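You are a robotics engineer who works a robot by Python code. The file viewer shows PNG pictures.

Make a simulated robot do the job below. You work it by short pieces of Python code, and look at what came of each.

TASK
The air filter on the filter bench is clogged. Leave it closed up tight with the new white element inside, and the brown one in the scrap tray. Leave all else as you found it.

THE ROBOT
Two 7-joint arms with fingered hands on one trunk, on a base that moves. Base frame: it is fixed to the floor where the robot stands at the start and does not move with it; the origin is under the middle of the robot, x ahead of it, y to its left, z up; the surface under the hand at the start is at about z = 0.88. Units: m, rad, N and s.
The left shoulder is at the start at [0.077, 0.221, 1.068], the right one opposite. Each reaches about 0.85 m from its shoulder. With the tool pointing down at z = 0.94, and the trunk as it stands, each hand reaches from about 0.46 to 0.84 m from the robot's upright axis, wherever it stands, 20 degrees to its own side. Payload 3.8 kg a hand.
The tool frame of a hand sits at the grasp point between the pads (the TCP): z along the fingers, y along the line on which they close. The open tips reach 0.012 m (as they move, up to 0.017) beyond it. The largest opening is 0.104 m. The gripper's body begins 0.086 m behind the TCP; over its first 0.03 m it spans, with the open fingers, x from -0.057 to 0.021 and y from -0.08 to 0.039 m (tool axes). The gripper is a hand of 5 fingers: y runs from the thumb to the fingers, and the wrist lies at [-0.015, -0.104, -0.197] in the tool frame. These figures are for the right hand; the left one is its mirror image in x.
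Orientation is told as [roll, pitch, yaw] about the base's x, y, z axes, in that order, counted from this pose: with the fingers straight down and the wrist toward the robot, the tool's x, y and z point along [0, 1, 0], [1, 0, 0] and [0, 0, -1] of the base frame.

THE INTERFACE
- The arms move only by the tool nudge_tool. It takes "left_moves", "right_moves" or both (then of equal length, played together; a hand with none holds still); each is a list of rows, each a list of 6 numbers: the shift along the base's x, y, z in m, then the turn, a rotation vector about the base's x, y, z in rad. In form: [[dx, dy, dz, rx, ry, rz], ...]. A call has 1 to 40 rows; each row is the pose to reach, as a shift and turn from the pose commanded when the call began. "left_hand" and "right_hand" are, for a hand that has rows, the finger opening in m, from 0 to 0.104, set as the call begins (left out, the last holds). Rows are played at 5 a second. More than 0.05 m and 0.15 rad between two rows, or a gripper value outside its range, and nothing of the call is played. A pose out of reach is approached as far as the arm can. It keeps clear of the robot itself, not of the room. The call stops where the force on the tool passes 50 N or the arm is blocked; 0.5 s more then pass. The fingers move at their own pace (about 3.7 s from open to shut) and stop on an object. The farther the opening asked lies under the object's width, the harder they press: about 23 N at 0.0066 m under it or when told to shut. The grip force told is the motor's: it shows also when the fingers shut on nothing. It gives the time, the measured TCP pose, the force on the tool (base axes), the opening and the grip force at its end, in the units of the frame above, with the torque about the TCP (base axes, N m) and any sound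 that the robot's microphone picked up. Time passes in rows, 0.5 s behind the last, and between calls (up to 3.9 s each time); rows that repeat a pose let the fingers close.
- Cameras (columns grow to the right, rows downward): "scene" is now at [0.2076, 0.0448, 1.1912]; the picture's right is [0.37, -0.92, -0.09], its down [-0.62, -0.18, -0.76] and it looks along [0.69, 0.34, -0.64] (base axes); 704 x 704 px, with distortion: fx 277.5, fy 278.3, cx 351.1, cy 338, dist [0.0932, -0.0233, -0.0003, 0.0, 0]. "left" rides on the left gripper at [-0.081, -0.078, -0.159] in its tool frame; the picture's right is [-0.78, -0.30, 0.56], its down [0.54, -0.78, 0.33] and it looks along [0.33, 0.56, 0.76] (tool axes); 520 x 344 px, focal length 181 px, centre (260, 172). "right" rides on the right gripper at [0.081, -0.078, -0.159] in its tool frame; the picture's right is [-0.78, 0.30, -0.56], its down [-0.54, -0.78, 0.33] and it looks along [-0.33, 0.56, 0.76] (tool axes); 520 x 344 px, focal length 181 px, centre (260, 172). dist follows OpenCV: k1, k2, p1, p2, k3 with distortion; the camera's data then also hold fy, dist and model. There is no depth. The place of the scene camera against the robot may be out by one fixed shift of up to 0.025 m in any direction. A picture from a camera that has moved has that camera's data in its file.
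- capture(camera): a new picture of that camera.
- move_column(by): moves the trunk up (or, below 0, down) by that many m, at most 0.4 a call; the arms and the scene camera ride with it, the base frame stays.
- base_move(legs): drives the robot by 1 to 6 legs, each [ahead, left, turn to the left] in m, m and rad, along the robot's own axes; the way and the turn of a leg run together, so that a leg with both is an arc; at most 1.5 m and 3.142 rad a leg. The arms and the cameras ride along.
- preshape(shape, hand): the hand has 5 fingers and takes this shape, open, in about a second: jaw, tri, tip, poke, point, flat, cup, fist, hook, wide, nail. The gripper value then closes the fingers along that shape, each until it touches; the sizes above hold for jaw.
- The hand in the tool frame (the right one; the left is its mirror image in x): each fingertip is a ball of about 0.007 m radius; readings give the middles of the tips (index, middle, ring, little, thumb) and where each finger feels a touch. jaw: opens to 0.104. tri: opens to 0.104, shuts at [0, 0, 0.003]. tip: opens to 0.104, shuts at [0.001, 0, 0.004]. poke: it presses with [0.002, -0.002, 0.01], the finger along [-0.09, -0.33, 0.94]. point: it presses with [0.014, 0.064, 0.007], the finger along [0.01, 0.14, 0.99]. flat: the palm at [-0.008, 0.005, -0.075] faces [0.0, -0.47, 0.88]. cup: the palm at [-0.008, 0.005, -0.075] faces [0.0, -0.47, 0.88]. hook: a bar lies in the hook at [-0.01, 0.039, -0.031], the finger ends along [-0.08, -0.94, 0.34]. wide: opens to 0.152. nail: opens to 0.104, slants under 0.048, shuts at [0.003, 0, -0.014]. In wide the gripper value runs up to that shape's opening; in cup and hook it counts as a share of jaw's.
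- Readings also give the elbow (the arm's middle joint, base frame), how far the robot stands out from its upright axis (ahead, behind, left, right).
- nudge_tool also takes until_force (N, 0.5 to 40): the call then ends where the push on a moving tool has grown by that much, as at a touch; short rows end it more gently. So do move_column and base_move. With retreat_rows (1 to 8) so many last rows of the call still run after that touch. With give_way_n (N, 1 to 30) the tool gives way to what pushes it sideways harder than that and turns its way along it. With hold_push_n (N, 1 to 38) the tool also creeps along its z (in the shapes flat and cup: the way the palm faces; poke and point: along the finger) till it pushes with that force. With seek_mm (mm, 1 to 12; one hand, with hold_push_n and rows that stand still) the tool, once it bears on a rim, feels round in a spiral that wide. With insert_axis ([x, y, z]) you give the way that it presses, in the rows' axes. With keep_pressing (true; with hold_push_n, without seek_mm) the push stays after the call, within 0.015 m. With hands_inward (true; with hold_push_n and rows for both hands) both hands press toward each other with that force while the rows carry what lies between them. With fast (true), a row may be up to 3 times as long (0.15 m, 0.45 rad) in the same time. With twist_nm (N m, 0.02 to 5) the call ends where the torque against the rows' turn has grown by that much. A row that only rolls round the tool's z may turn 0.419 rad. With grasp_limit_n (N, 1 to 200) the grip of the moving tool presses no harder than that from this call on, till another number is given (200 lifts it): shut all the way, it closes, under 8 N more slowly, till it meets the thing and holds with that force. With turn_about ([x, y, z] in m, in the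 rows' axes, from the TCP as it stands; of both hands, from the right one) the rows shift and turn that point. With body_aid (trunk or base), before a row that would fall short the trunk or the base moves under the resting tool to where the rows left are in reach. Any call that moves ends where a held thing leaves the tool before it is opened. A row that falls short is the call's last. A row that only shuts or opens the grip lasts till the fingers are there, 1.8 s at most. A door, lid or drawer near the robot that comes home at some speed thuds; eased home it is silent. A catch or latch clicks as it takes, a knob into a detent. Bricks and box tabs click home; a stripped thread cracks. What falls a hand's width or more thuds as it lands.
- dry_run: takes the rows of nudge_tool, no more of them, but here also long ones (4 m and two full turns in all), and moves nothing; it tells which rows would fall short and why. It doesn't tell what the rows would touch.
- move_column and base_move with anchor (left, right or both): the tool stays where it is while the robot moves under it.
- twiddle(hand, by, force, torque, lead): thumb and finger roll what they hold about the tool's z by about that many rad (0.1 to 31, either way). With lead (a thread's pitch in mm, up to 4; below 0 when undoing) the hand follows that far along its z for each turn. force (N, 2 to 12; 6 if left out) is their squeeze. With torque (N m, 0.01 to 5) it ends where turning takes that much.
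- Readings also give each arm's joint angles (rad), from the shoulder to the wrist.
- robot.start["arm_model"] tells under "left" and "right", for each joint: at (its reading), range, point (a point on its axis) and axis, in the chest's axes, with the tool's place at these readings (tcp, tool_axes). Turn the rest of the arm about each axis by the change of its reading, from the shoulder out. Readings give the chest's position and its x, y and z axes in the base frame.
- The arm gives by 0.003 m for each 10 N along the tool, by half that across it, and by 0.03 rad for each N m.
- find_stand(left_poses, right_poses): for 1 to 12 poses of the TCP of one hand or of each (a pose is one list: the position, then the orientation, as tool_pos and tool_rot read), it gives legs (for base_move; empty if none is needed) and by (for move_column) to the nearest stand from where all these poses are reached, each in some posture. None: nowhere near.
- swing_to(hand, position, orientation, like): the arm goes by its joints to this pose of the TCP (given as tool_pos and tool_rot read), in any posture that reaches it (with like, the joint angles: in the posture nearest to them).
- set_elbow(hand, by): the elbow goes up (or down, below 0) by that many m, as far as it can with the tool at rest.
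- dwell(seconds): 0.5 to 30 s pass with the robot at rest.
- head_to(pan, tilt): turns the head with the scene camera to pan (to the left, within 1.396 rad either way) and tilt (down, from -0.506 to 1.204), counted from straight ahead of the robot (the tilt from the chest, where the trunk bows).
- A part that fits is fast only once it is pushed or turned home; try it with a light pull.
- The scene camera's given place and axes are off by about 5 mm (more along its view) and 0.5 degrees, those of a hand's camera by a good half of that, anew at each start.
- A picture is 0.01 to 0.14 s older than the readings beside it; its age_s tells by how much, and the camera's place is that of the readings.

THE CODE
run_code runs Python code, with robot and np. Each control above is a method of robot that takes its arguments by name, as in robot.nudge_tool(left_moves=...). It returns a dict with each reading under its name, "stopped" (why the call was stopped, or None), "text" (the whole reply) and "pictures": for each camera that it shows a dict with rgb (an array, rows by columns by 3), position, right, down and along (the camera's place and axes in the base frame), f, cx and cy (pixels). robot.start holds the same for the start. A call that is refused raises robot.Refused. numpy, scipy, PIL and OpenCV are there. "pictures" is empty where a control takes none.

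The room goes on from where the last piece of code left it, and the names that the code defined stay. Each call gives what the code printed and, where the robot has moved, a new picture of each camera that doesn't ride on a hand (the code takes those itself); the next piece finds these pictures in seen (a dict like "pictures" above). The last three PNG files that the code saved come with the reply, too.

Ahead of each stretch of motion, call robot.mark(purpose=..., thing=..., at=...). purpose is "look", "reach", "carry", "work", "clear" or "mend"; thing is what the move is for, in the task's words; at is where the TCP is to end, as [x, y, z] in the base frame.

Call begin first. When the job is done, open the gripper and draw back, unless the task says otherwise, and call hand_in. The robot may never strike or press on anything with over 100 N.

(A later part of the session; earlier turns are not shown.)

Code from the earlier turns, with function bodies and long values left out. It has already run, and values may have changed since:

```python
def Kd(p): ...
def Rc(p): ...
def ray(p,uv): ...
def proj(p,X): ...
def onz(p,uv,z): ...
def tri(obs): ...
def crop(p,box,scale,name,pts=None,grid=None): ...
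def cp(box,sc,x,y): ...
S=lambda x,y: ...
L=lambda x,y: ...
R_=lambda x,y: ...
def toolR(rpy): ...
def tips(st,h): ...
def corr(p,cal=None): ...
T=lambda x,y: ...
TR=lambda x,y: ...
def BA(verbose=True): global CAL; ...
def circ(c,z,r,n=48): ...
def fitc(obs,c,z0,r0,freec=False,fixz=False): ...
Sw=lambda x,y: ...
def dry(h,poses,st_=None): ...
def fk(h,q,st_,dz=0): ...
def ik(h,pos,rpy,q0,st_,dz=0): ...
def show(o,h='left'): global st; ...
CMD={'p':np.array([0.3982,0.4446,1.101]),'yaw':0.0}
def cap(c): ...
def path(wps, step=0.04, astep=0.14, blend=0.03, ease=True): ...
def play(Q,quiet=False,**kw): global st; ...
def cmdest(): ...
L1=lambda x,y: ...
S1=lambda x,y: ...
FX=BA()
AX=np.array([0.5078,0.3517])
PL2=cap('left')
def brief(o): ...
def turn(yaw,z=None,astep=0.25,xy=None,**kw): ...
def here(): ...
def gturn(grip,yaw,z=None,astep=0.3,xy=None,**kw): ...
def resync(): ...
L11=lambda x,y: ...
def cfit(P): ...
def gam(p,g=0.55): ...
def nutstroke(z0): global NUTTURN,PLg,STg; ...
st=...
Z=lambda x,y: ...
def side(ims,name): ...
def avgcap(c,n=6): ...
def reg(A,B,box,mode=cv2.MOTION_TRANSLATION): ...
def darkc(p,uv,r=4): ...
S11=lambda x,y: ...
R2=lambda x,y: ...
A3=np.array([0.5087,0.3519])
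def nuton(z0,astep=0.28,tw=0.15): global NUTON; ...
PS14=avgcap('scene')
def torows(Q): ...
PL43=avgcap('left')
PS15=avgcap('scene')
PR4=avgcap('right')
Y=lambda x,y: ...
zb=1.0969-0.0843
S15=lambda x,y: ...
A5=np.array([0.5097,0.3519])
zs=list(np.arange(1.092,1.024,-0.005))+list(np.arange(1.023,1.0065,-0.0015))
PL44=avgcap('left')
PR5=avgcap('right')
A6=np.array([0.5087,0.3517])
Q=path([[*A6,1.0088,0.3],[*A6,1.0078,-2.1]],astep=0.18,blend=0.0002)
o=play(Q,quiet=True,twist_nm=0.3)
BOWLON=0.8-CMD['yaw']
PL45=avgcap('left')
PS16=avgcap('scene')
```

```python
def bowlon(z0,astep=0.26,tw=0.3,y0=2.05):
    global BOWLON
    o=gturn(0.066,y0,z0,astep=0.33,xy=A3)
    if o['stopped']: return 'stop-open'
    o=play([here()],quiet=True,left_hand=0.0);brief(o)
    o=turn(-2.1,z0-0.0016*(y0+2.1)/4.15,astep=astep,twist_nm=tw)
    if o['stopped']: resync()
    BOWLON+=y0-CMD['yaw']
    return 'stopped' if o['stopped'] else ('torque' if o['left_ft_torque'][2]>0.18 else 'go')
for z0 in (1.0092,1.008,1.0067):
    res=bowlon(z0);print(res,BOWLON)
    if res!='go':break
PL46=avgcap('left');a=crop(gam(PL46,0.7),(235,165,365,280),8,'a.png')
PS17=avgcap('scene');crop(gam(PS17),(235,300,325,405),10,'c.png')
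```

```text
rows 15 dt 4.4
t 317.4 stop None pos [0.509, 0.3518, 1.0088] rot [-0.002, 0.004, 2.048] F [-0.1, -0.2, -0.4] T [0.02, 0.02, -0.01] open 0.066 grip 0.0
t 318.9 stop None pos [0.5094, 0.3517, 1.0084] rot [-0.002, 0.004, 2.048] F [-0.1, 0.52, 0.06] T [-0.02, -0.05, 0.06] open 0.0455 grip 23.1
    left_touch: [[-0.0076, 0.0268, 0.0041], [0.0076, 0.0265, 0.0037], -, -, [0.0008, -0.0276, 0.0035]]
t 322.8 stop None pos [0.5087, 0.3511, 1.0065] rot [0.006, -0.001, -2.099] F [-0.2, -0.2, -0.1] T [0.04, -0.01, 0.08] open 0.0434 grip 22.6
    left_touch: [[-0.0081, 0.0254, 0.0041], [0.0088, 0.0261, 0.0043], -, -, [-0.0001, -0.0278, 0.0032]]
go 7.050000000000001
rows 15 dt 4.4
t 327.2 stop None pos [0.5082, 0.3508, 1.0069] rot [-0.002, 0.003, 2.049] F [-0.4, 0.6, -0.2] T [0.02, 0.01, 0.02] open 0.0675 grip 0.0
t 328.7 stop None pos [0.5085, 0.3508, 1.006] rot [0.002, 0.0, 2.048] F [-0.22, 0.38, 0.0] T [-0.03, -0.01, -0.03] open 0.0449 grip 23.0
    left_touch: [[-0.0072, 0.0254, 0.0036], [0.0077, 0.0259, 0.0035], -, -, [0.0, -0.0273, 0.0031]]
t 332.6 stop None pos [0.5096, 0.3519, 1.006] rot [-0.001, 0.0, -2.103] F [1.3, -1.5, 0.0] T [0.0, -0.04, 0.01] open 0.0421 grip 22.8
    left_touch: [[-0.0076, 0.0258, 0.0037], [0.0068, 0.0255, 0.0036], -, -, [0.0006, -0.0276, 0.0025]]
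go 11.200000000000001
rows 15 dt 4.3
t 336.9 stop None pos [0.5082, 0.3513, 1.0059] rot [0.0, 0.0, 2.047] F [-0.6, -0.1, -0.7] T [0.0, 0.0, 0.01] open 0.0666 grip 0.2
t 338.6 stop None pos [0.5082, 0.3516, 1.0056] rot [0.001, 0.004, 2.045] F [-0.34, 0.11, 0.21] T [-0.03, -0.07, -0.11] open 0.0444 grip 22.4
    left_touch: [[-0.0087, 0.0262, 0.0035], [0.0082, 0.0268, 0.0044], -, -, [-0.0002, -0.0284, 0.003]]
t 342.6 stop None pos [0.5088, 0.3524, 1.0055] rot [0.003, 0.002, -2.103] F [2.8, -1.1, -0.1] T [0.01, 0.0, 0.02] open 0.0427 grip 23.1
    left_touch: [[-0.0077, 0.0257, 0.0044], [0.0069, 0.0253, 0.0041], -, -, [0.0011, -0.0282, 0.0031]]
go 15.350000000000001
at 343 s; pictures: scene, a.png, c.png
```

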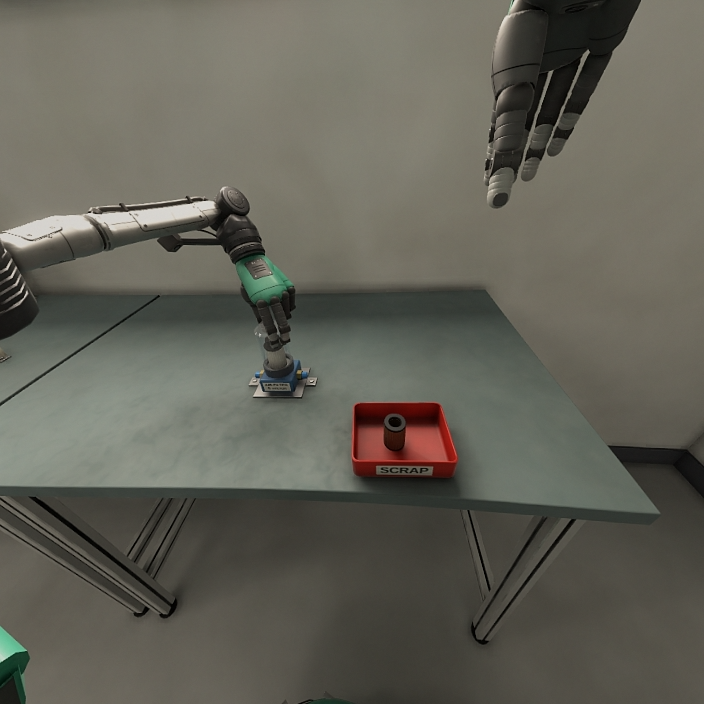

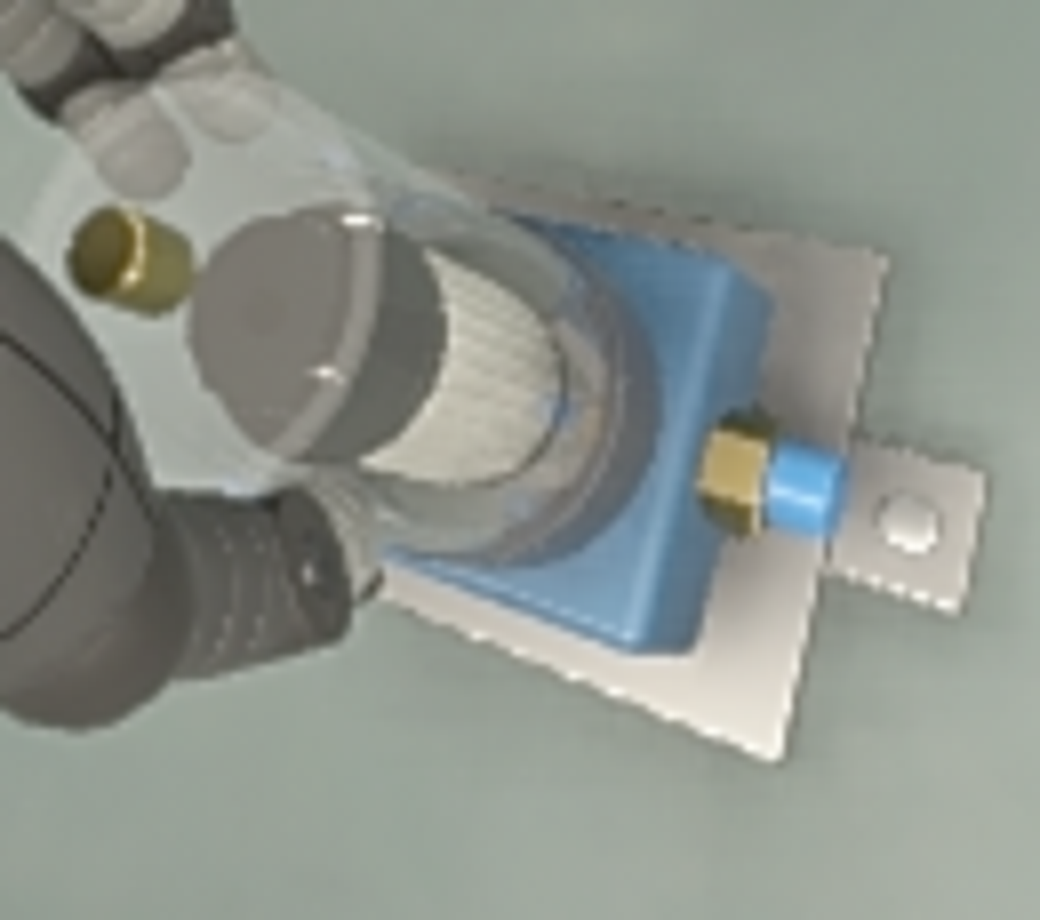

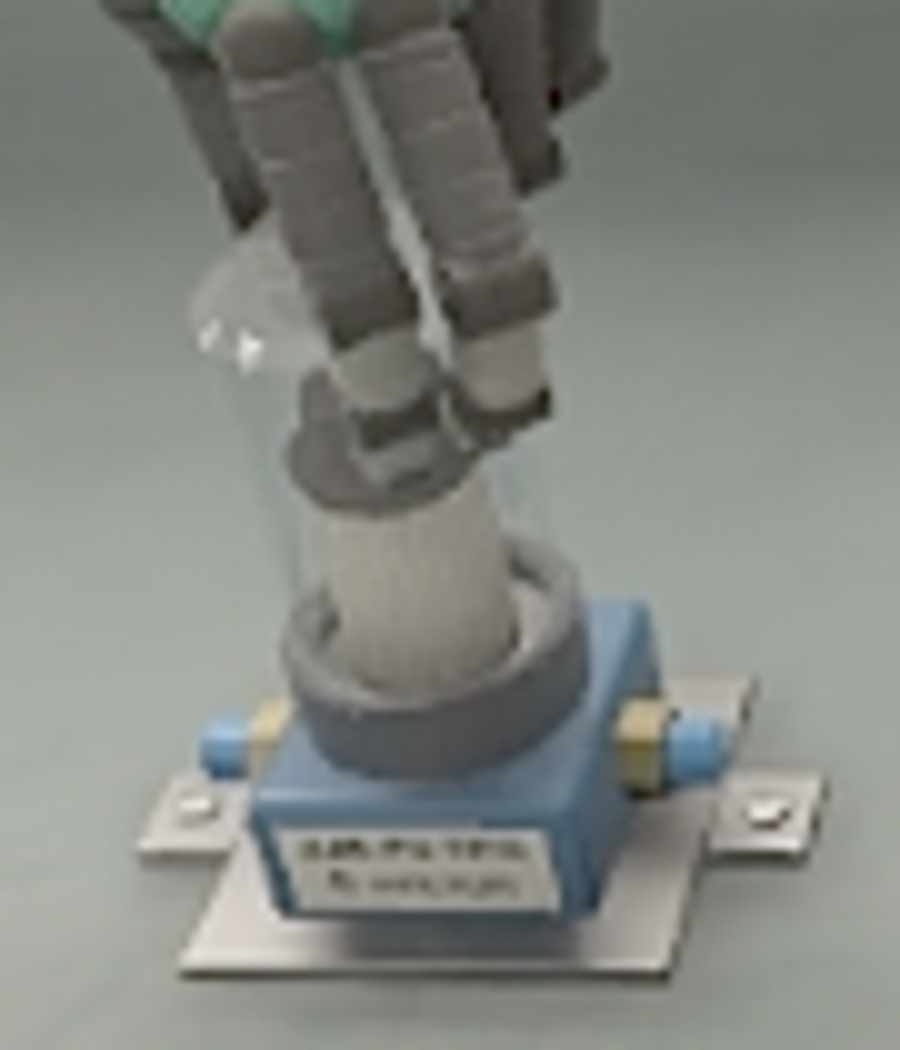

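```python
res=bowlon(1.0055,astep=0.17,tw=0.35,y0=2.1);print(res,BOWLON)
PL47=avgcap('left');a=crop(gam(PL47,0.7),(235,165,365,280),8,'a.png')
PS18=avgcap('scene');crop(gam(PS18),(235,300,325,405),10,'c.png')
```

```text
rows 15 dt 4.4
t 347.0 stop None pos [0.508, 0.3521, 1.0056] rot [0.002, 0.005, 2.1] F [0.4, 0.2, -0.4] T [0.0, 0.01, -0.03] open 0.0661 grip 0.2
t 348.5 stop None pos [0.5083, 0.3524, 1.0051] rot [0.004, 0.005, 2.1] F [-0.26, 0.16, 0.08] T [-0.03, -0.04, -0.05] open 0.0445 grip 23.1
    left_touch: [[-0.0081, 0.0269, 0.0038], [0.0078, 0.0257, 0.0045], -, -, [-0.0011, -0.0273, 0.0027]]
t 353.7 stop stopped in row 23 (left hand): the torque grew by the amount asked; the commanded pose is now the measured one pos [0.5103, 0.3521, 1.0039] rot [0.013, 0.005, -1.498] F [0.2, -0.1, 1.2] T [-0.05, 0.0, 0.25] open 0.042 grip 23.1
    left_touch: [[-0.0088, 0.0257, 0.0043], [0.0081, 0.0253, 0.0043], -, -, [-0.0029, -0.0276, 0.0032]]
    stopped in row 23 (left hand): the torque grew by the amount asked; the commanded pose is now the measured one
cmd est [0.5105 0.3517 1.0052] -1.494 was {'p': array([0.5087    , 0.3519    , 1.00388072]), 'yaw': -2.1}
stopped 18.943886384535016
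at 354 s; pictures: scene, a.png, c.png
```

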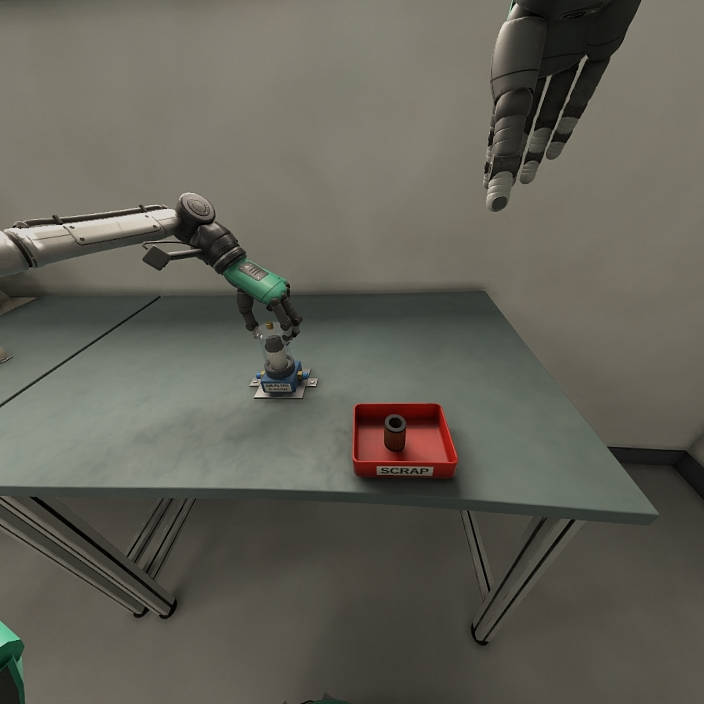

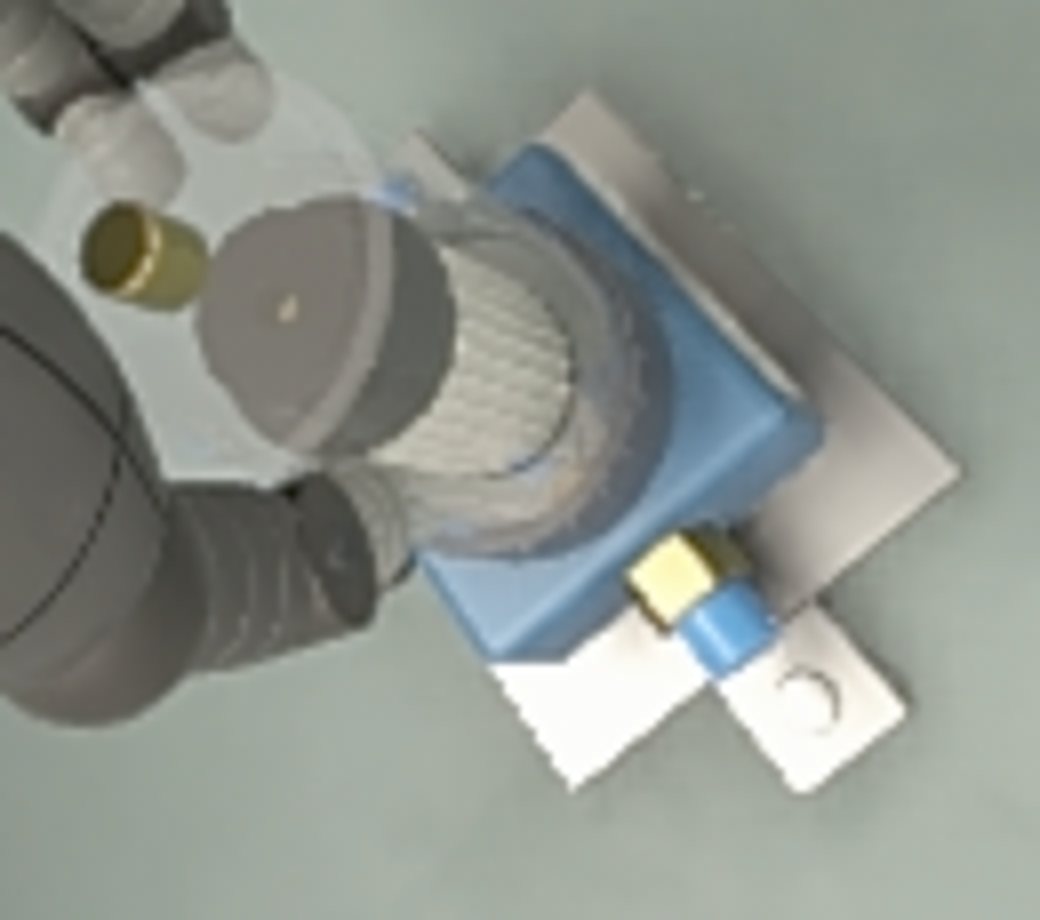

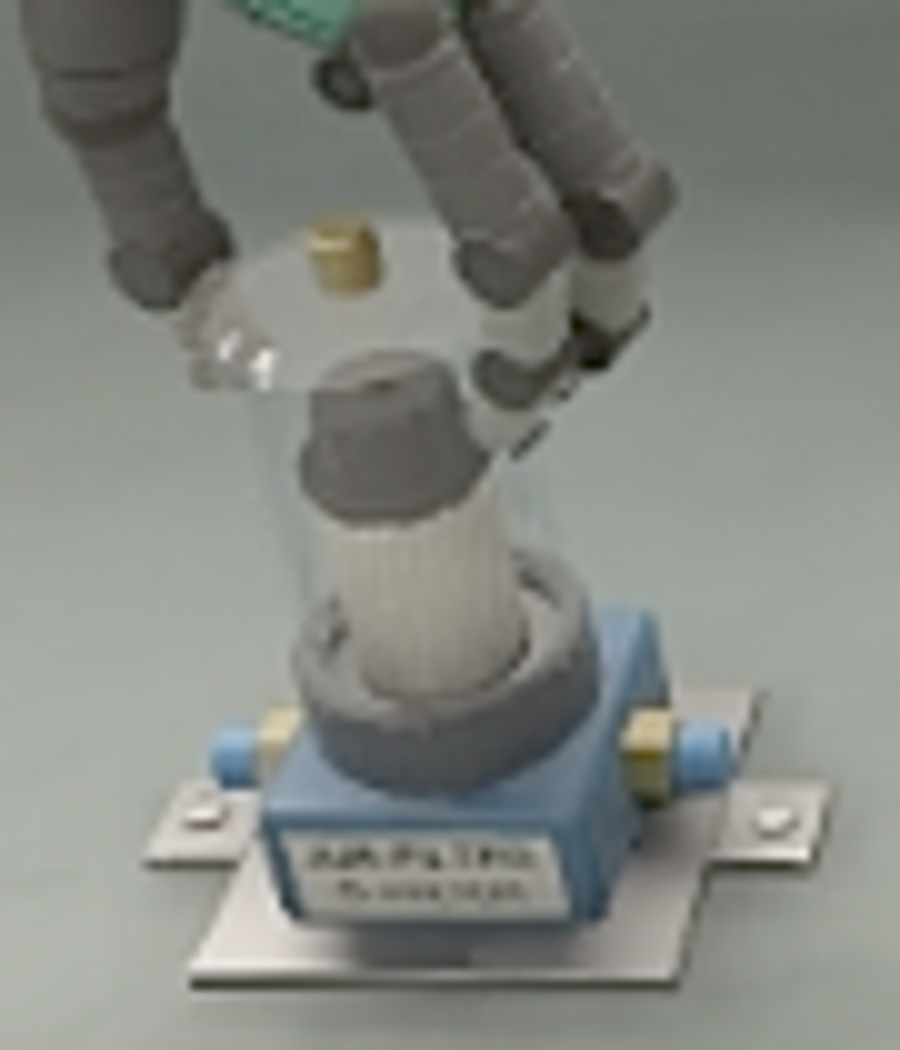

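```python
y0=CMD['yaw']
Q=path([[0.5096,0.3518,1.0045,-2.0]],astep=0.035,ease=False)
TILT=np.array([-0.006,-0.002])
o=play(Q,quiet=True,twist_nm=0.5);brief(o)
TILT=None
if o['stopped']: resync()
BOWLON+=y0-CMD['yaw'];print(BOWLON,o['left_fingertips'])
PL48=avgcap('left');a=crop(gam(PL48,0.7),(235,165,365,280),8,'a.png')
PS19=avgcap('scene');crop(gam(PS19),(235,300,325,405),10,'c.png')
```

```text
t 355.4 stop stopped in row 5 (left hand): the torque grew by the amount asked; the commanded pose is now the measured one pos [0.512, 0.3512, 1.0031] rot [0.01, 0.0, -1.6] F [0.4, 0.2, -0.6] T [0.04, -0.05, 0.7] open 0.0421 grip 22.5
    left_touch: [[-0.0085, 0.0266, 0.0038], [0.0088, 0.0257, 0.0036], -, -, [-0.0026, -0.0275, 0.0029]]
    stopped in row 5 (left hand): the torque grew by the amount asked; the commanded pose is now the measured one
cmd est [0.5111 0.352  1.0051] -1.617 was {'p': array([0.5096, 0.3518, 1.0045]), 'yaw': -2.0}
19.067264722430693 [[-0.0075, 0.031, 0.0042], [0.0102, 0.0281, 0.0052], [0.0241, -0.004, -0.0651], [0.0371, -0.0054, -0.0706], [-0.0029, -0.0329, 0.0032]]
at 355 s; pictures: scene, a.png, c.png
```

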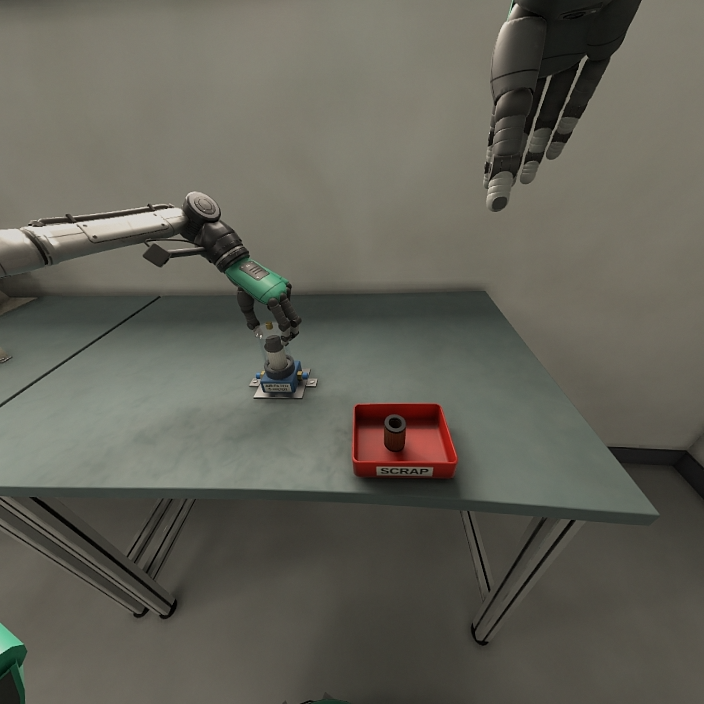

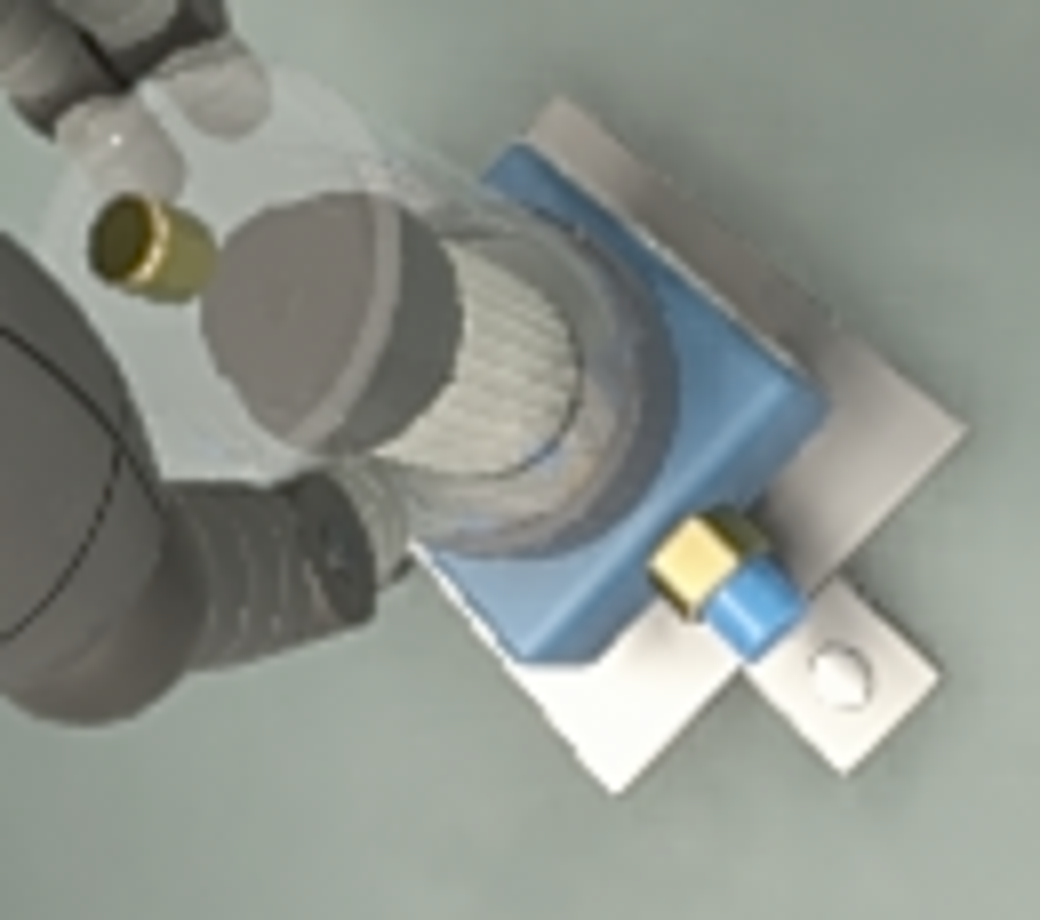

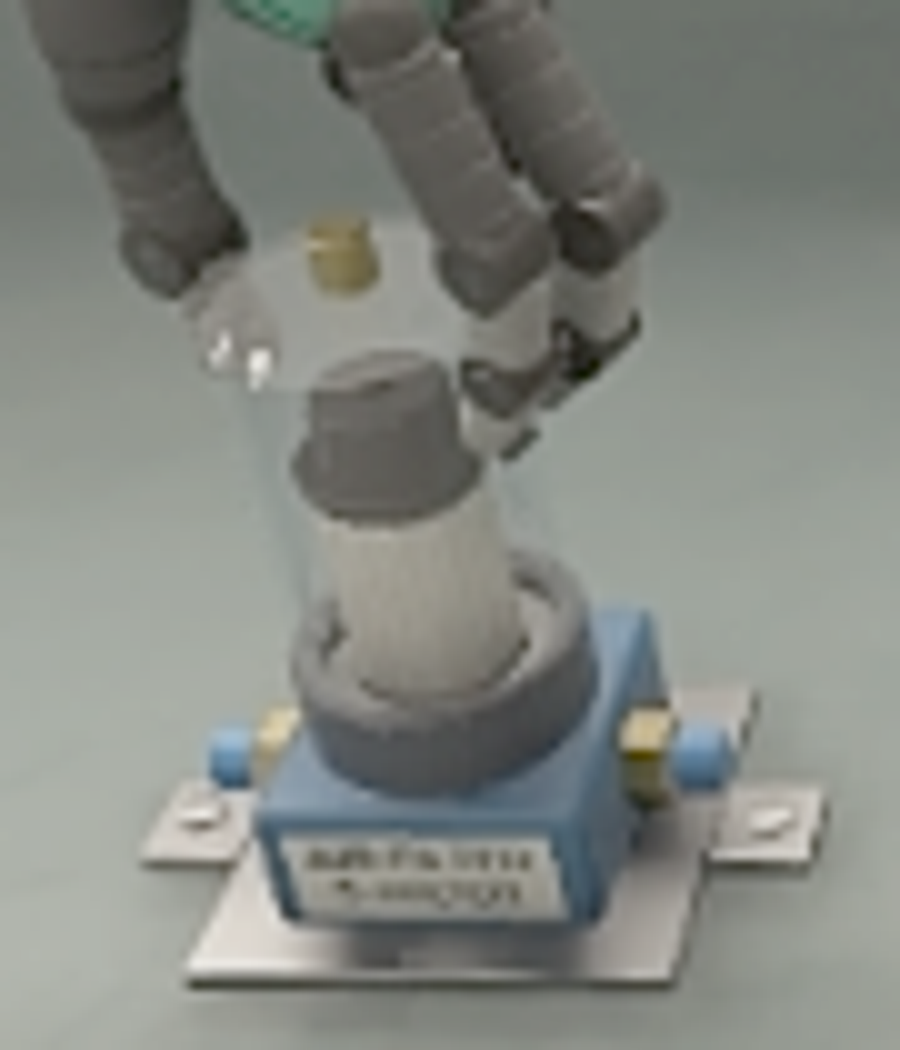

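```python
y0=CMD['yaw']
Q=path([[0.5103,0.3519,1.0047,y0-0.16]],astep=0.02,ease=False)
o=play(Q,quiet=True,twist_nm=0.3);brief(o)
if o['stopped']: resync()
BOWLON+=y0-CMD['yaw'];print(BOWLON,o['left_fingertips'])
```

```text
t 357.3 stop stopped in row 6 (left hand): the torque grew by the amount asked; the commanded pose is now the measured one pos [0.5142, 0.3517, 1.0034] rot [0.01, -0.007, -1.658] F [0.3, -0.4, 0.0] T [0.05, -0.01, 0.87] open 0.0421 grip 22.9
    left_touch: [[-0.0092, 0.0278, 0.0039], [0.0076, 0.0246, 0.0043], -, -, [0.0001, -0.0272, 0.0031]]
    stopped in row 6 (left hand): the torque grew by the amount asked; the commanded pose is now the measured one
cmd est [0.5127 0.3523 1.0047] -1.676 was {'p': array([0.5103, 0.3519, 1.0047]), 'yaw': -1.7772647224306892}
19.126320762944342 [[-0.0078, 0.032, 0.0045], [0.009, 0.0276, 0.0038], [0.0241, -0.004, -0.0651], [0.0371, -0.0054, -0.0706], [-0.0004, -0.0309, 0.0019]]
at 357 s; pictures: scene
```

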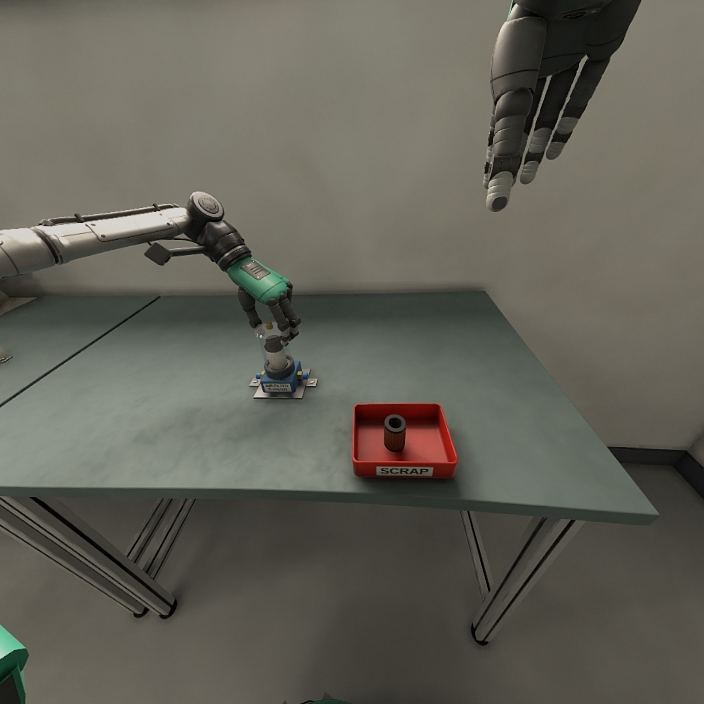

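```python
robot.mark(purpose='clear',thing='air filter bowl',at=[0.43,0.47,1.115])
o=play([here()],quiet=True,left_hand=0.082);brief(o)
PL49=avgcap('left')
Q=path([[0.51,0.352,1.10,-1.4],[0.43,0.47,1.115,-0.5]],step=0.018,astep=0.12,blend=0.025)
d=robot.dry_run(left_moves=torows(Q))['text'];print(len(Q),d)
if d.startswith('every') and o['left_opening']>0.07:
    o=play(Q,quiet=True,left_hand=0.1);brief(o)
a=crop(gam(PL49,0.7),(235,165,365,280),5,'a.png');b=crop(gam(PL2,0.7),(235,165,365,280),5,'a.png');side([a,b],'a.png')
PS20=avgcap('scene');crop(gam(PS20,0.7),(235,305,475,490),5,'c.png',pts=proj(corr(PS20),[FX[k] for k in ('brass top','plate FR','plate FL','tray BL','tray BR','tray FR','tray FL')]))
PL50=avgcap('left');crop(gam(PL50,0.8),(230,60,400,220),6,'b.png')
```

```text
t 359.0 stop None pos [0.5136, 0.3514, 1.0037] rot [0.009, -0.007, -1.685] F [0.69, -0.14, -0.41] T [0.0, 0.01, 0.01] open 0.0831 grip 0.0
14 every row is in reach
left fingertips at the last pose, as now bent (base frame): [[0.468, 0.439, 1.111], [0.477, 0.454, 1.111], [0.435, 0.495, 1.171], [0.44, 0.506, 1.178], [0.387, 0.494, 1.112]]
t 362.3 stop None pos [0.4299, 0.4707, 1.1145] rot [0.009, -0.013, -0.505] F [-0.4, 0.2, 0.3] T [0.01, -0.03, -0.02] open 0.0956 grip 0.1
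at 362 s; pictures: scene, a.png, c.png, b.png
```

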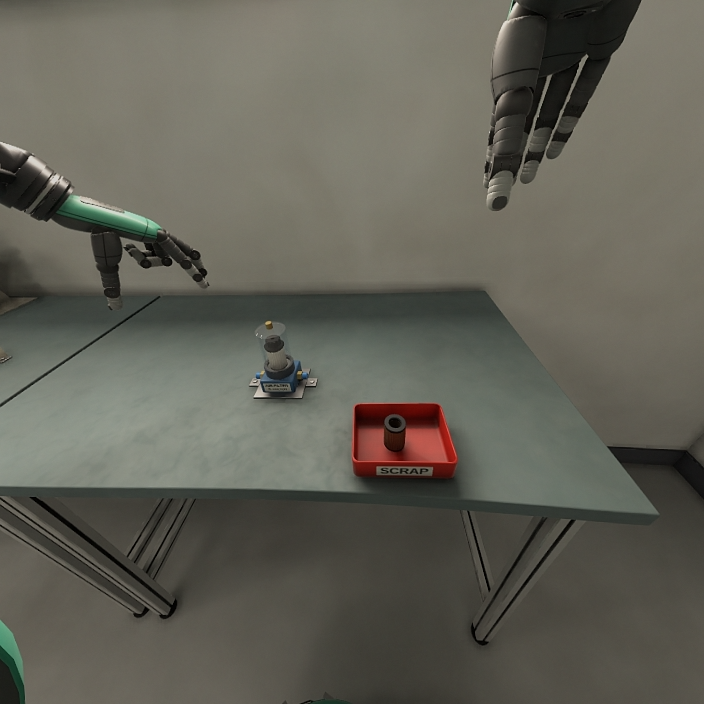

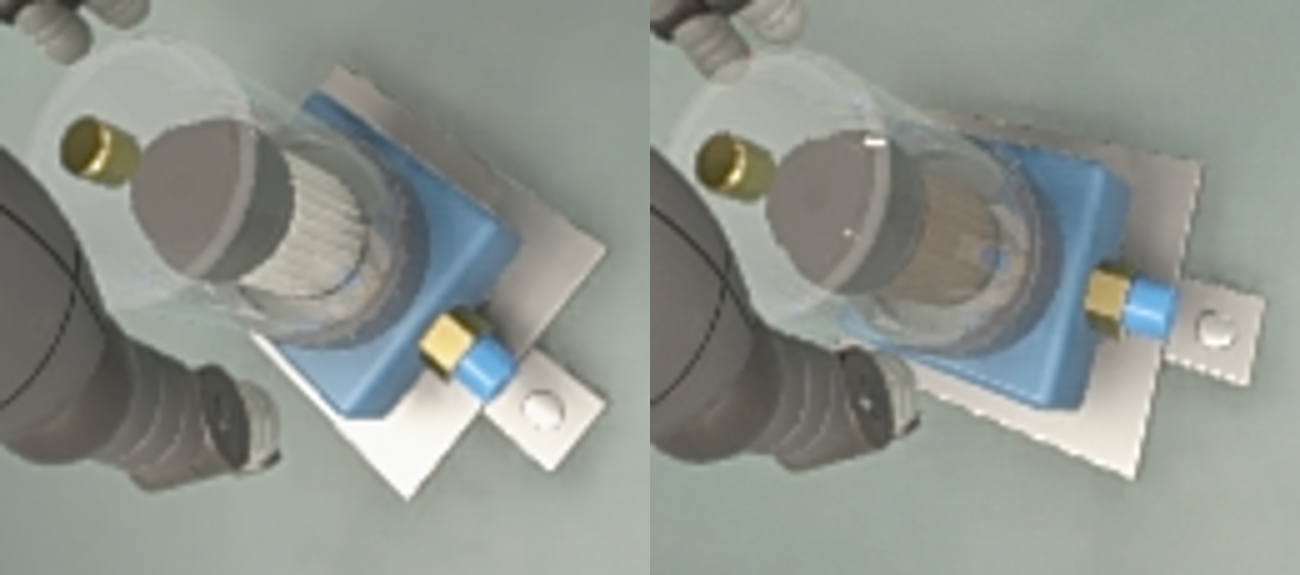

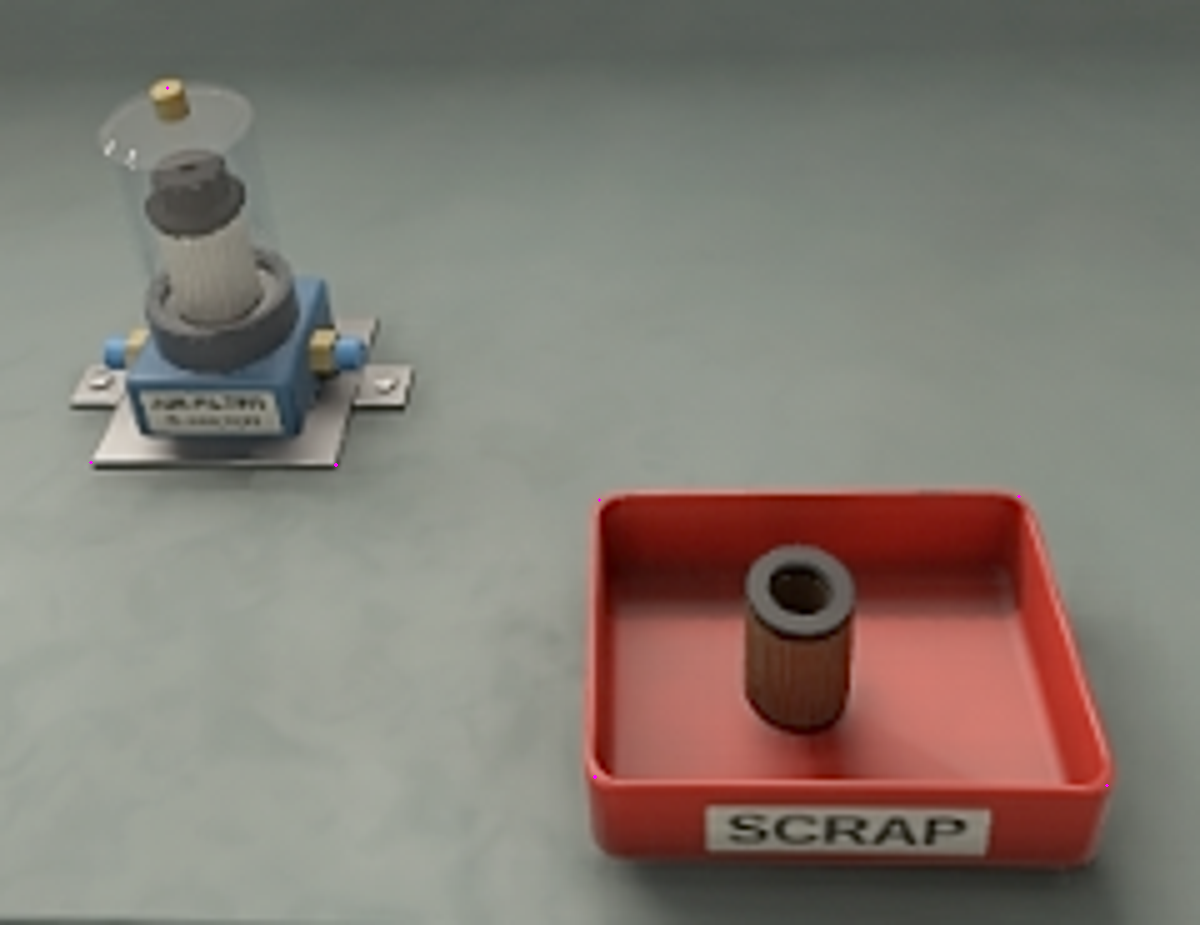

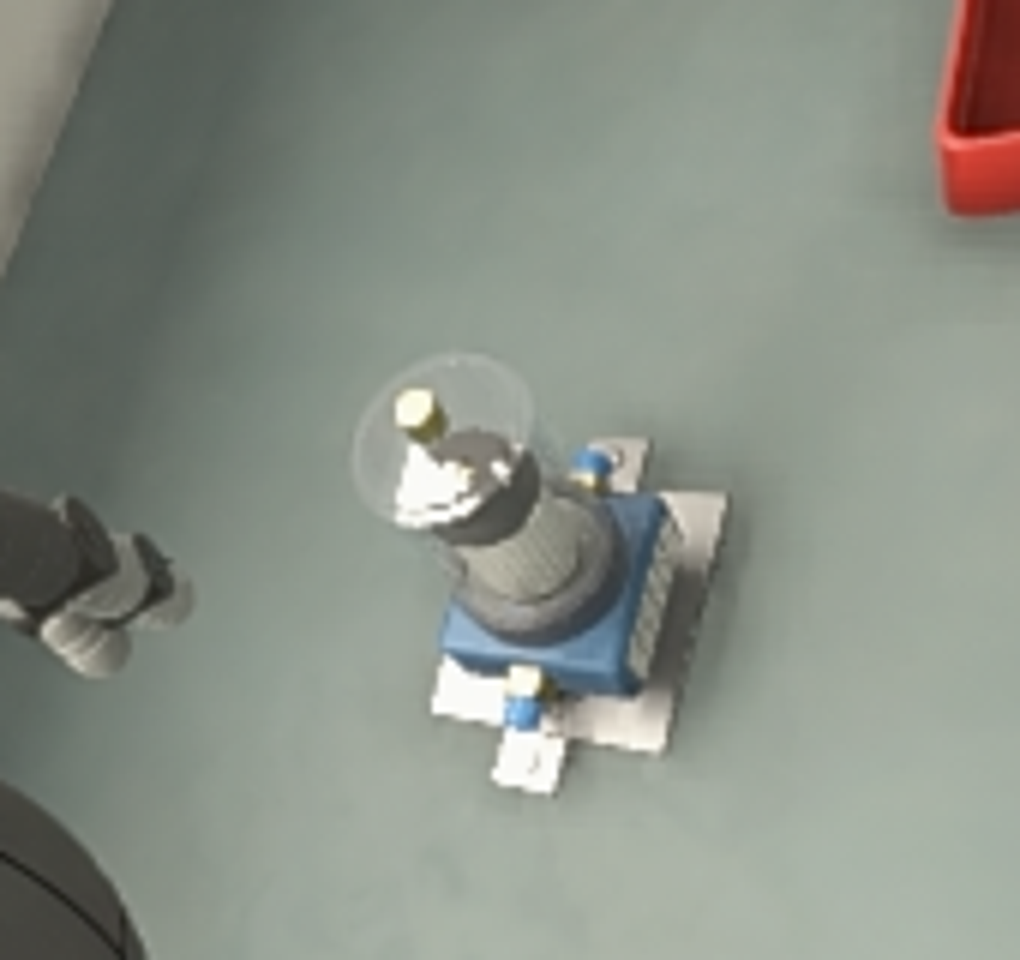

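Request:
hand_in()

```text
Handed in.
```

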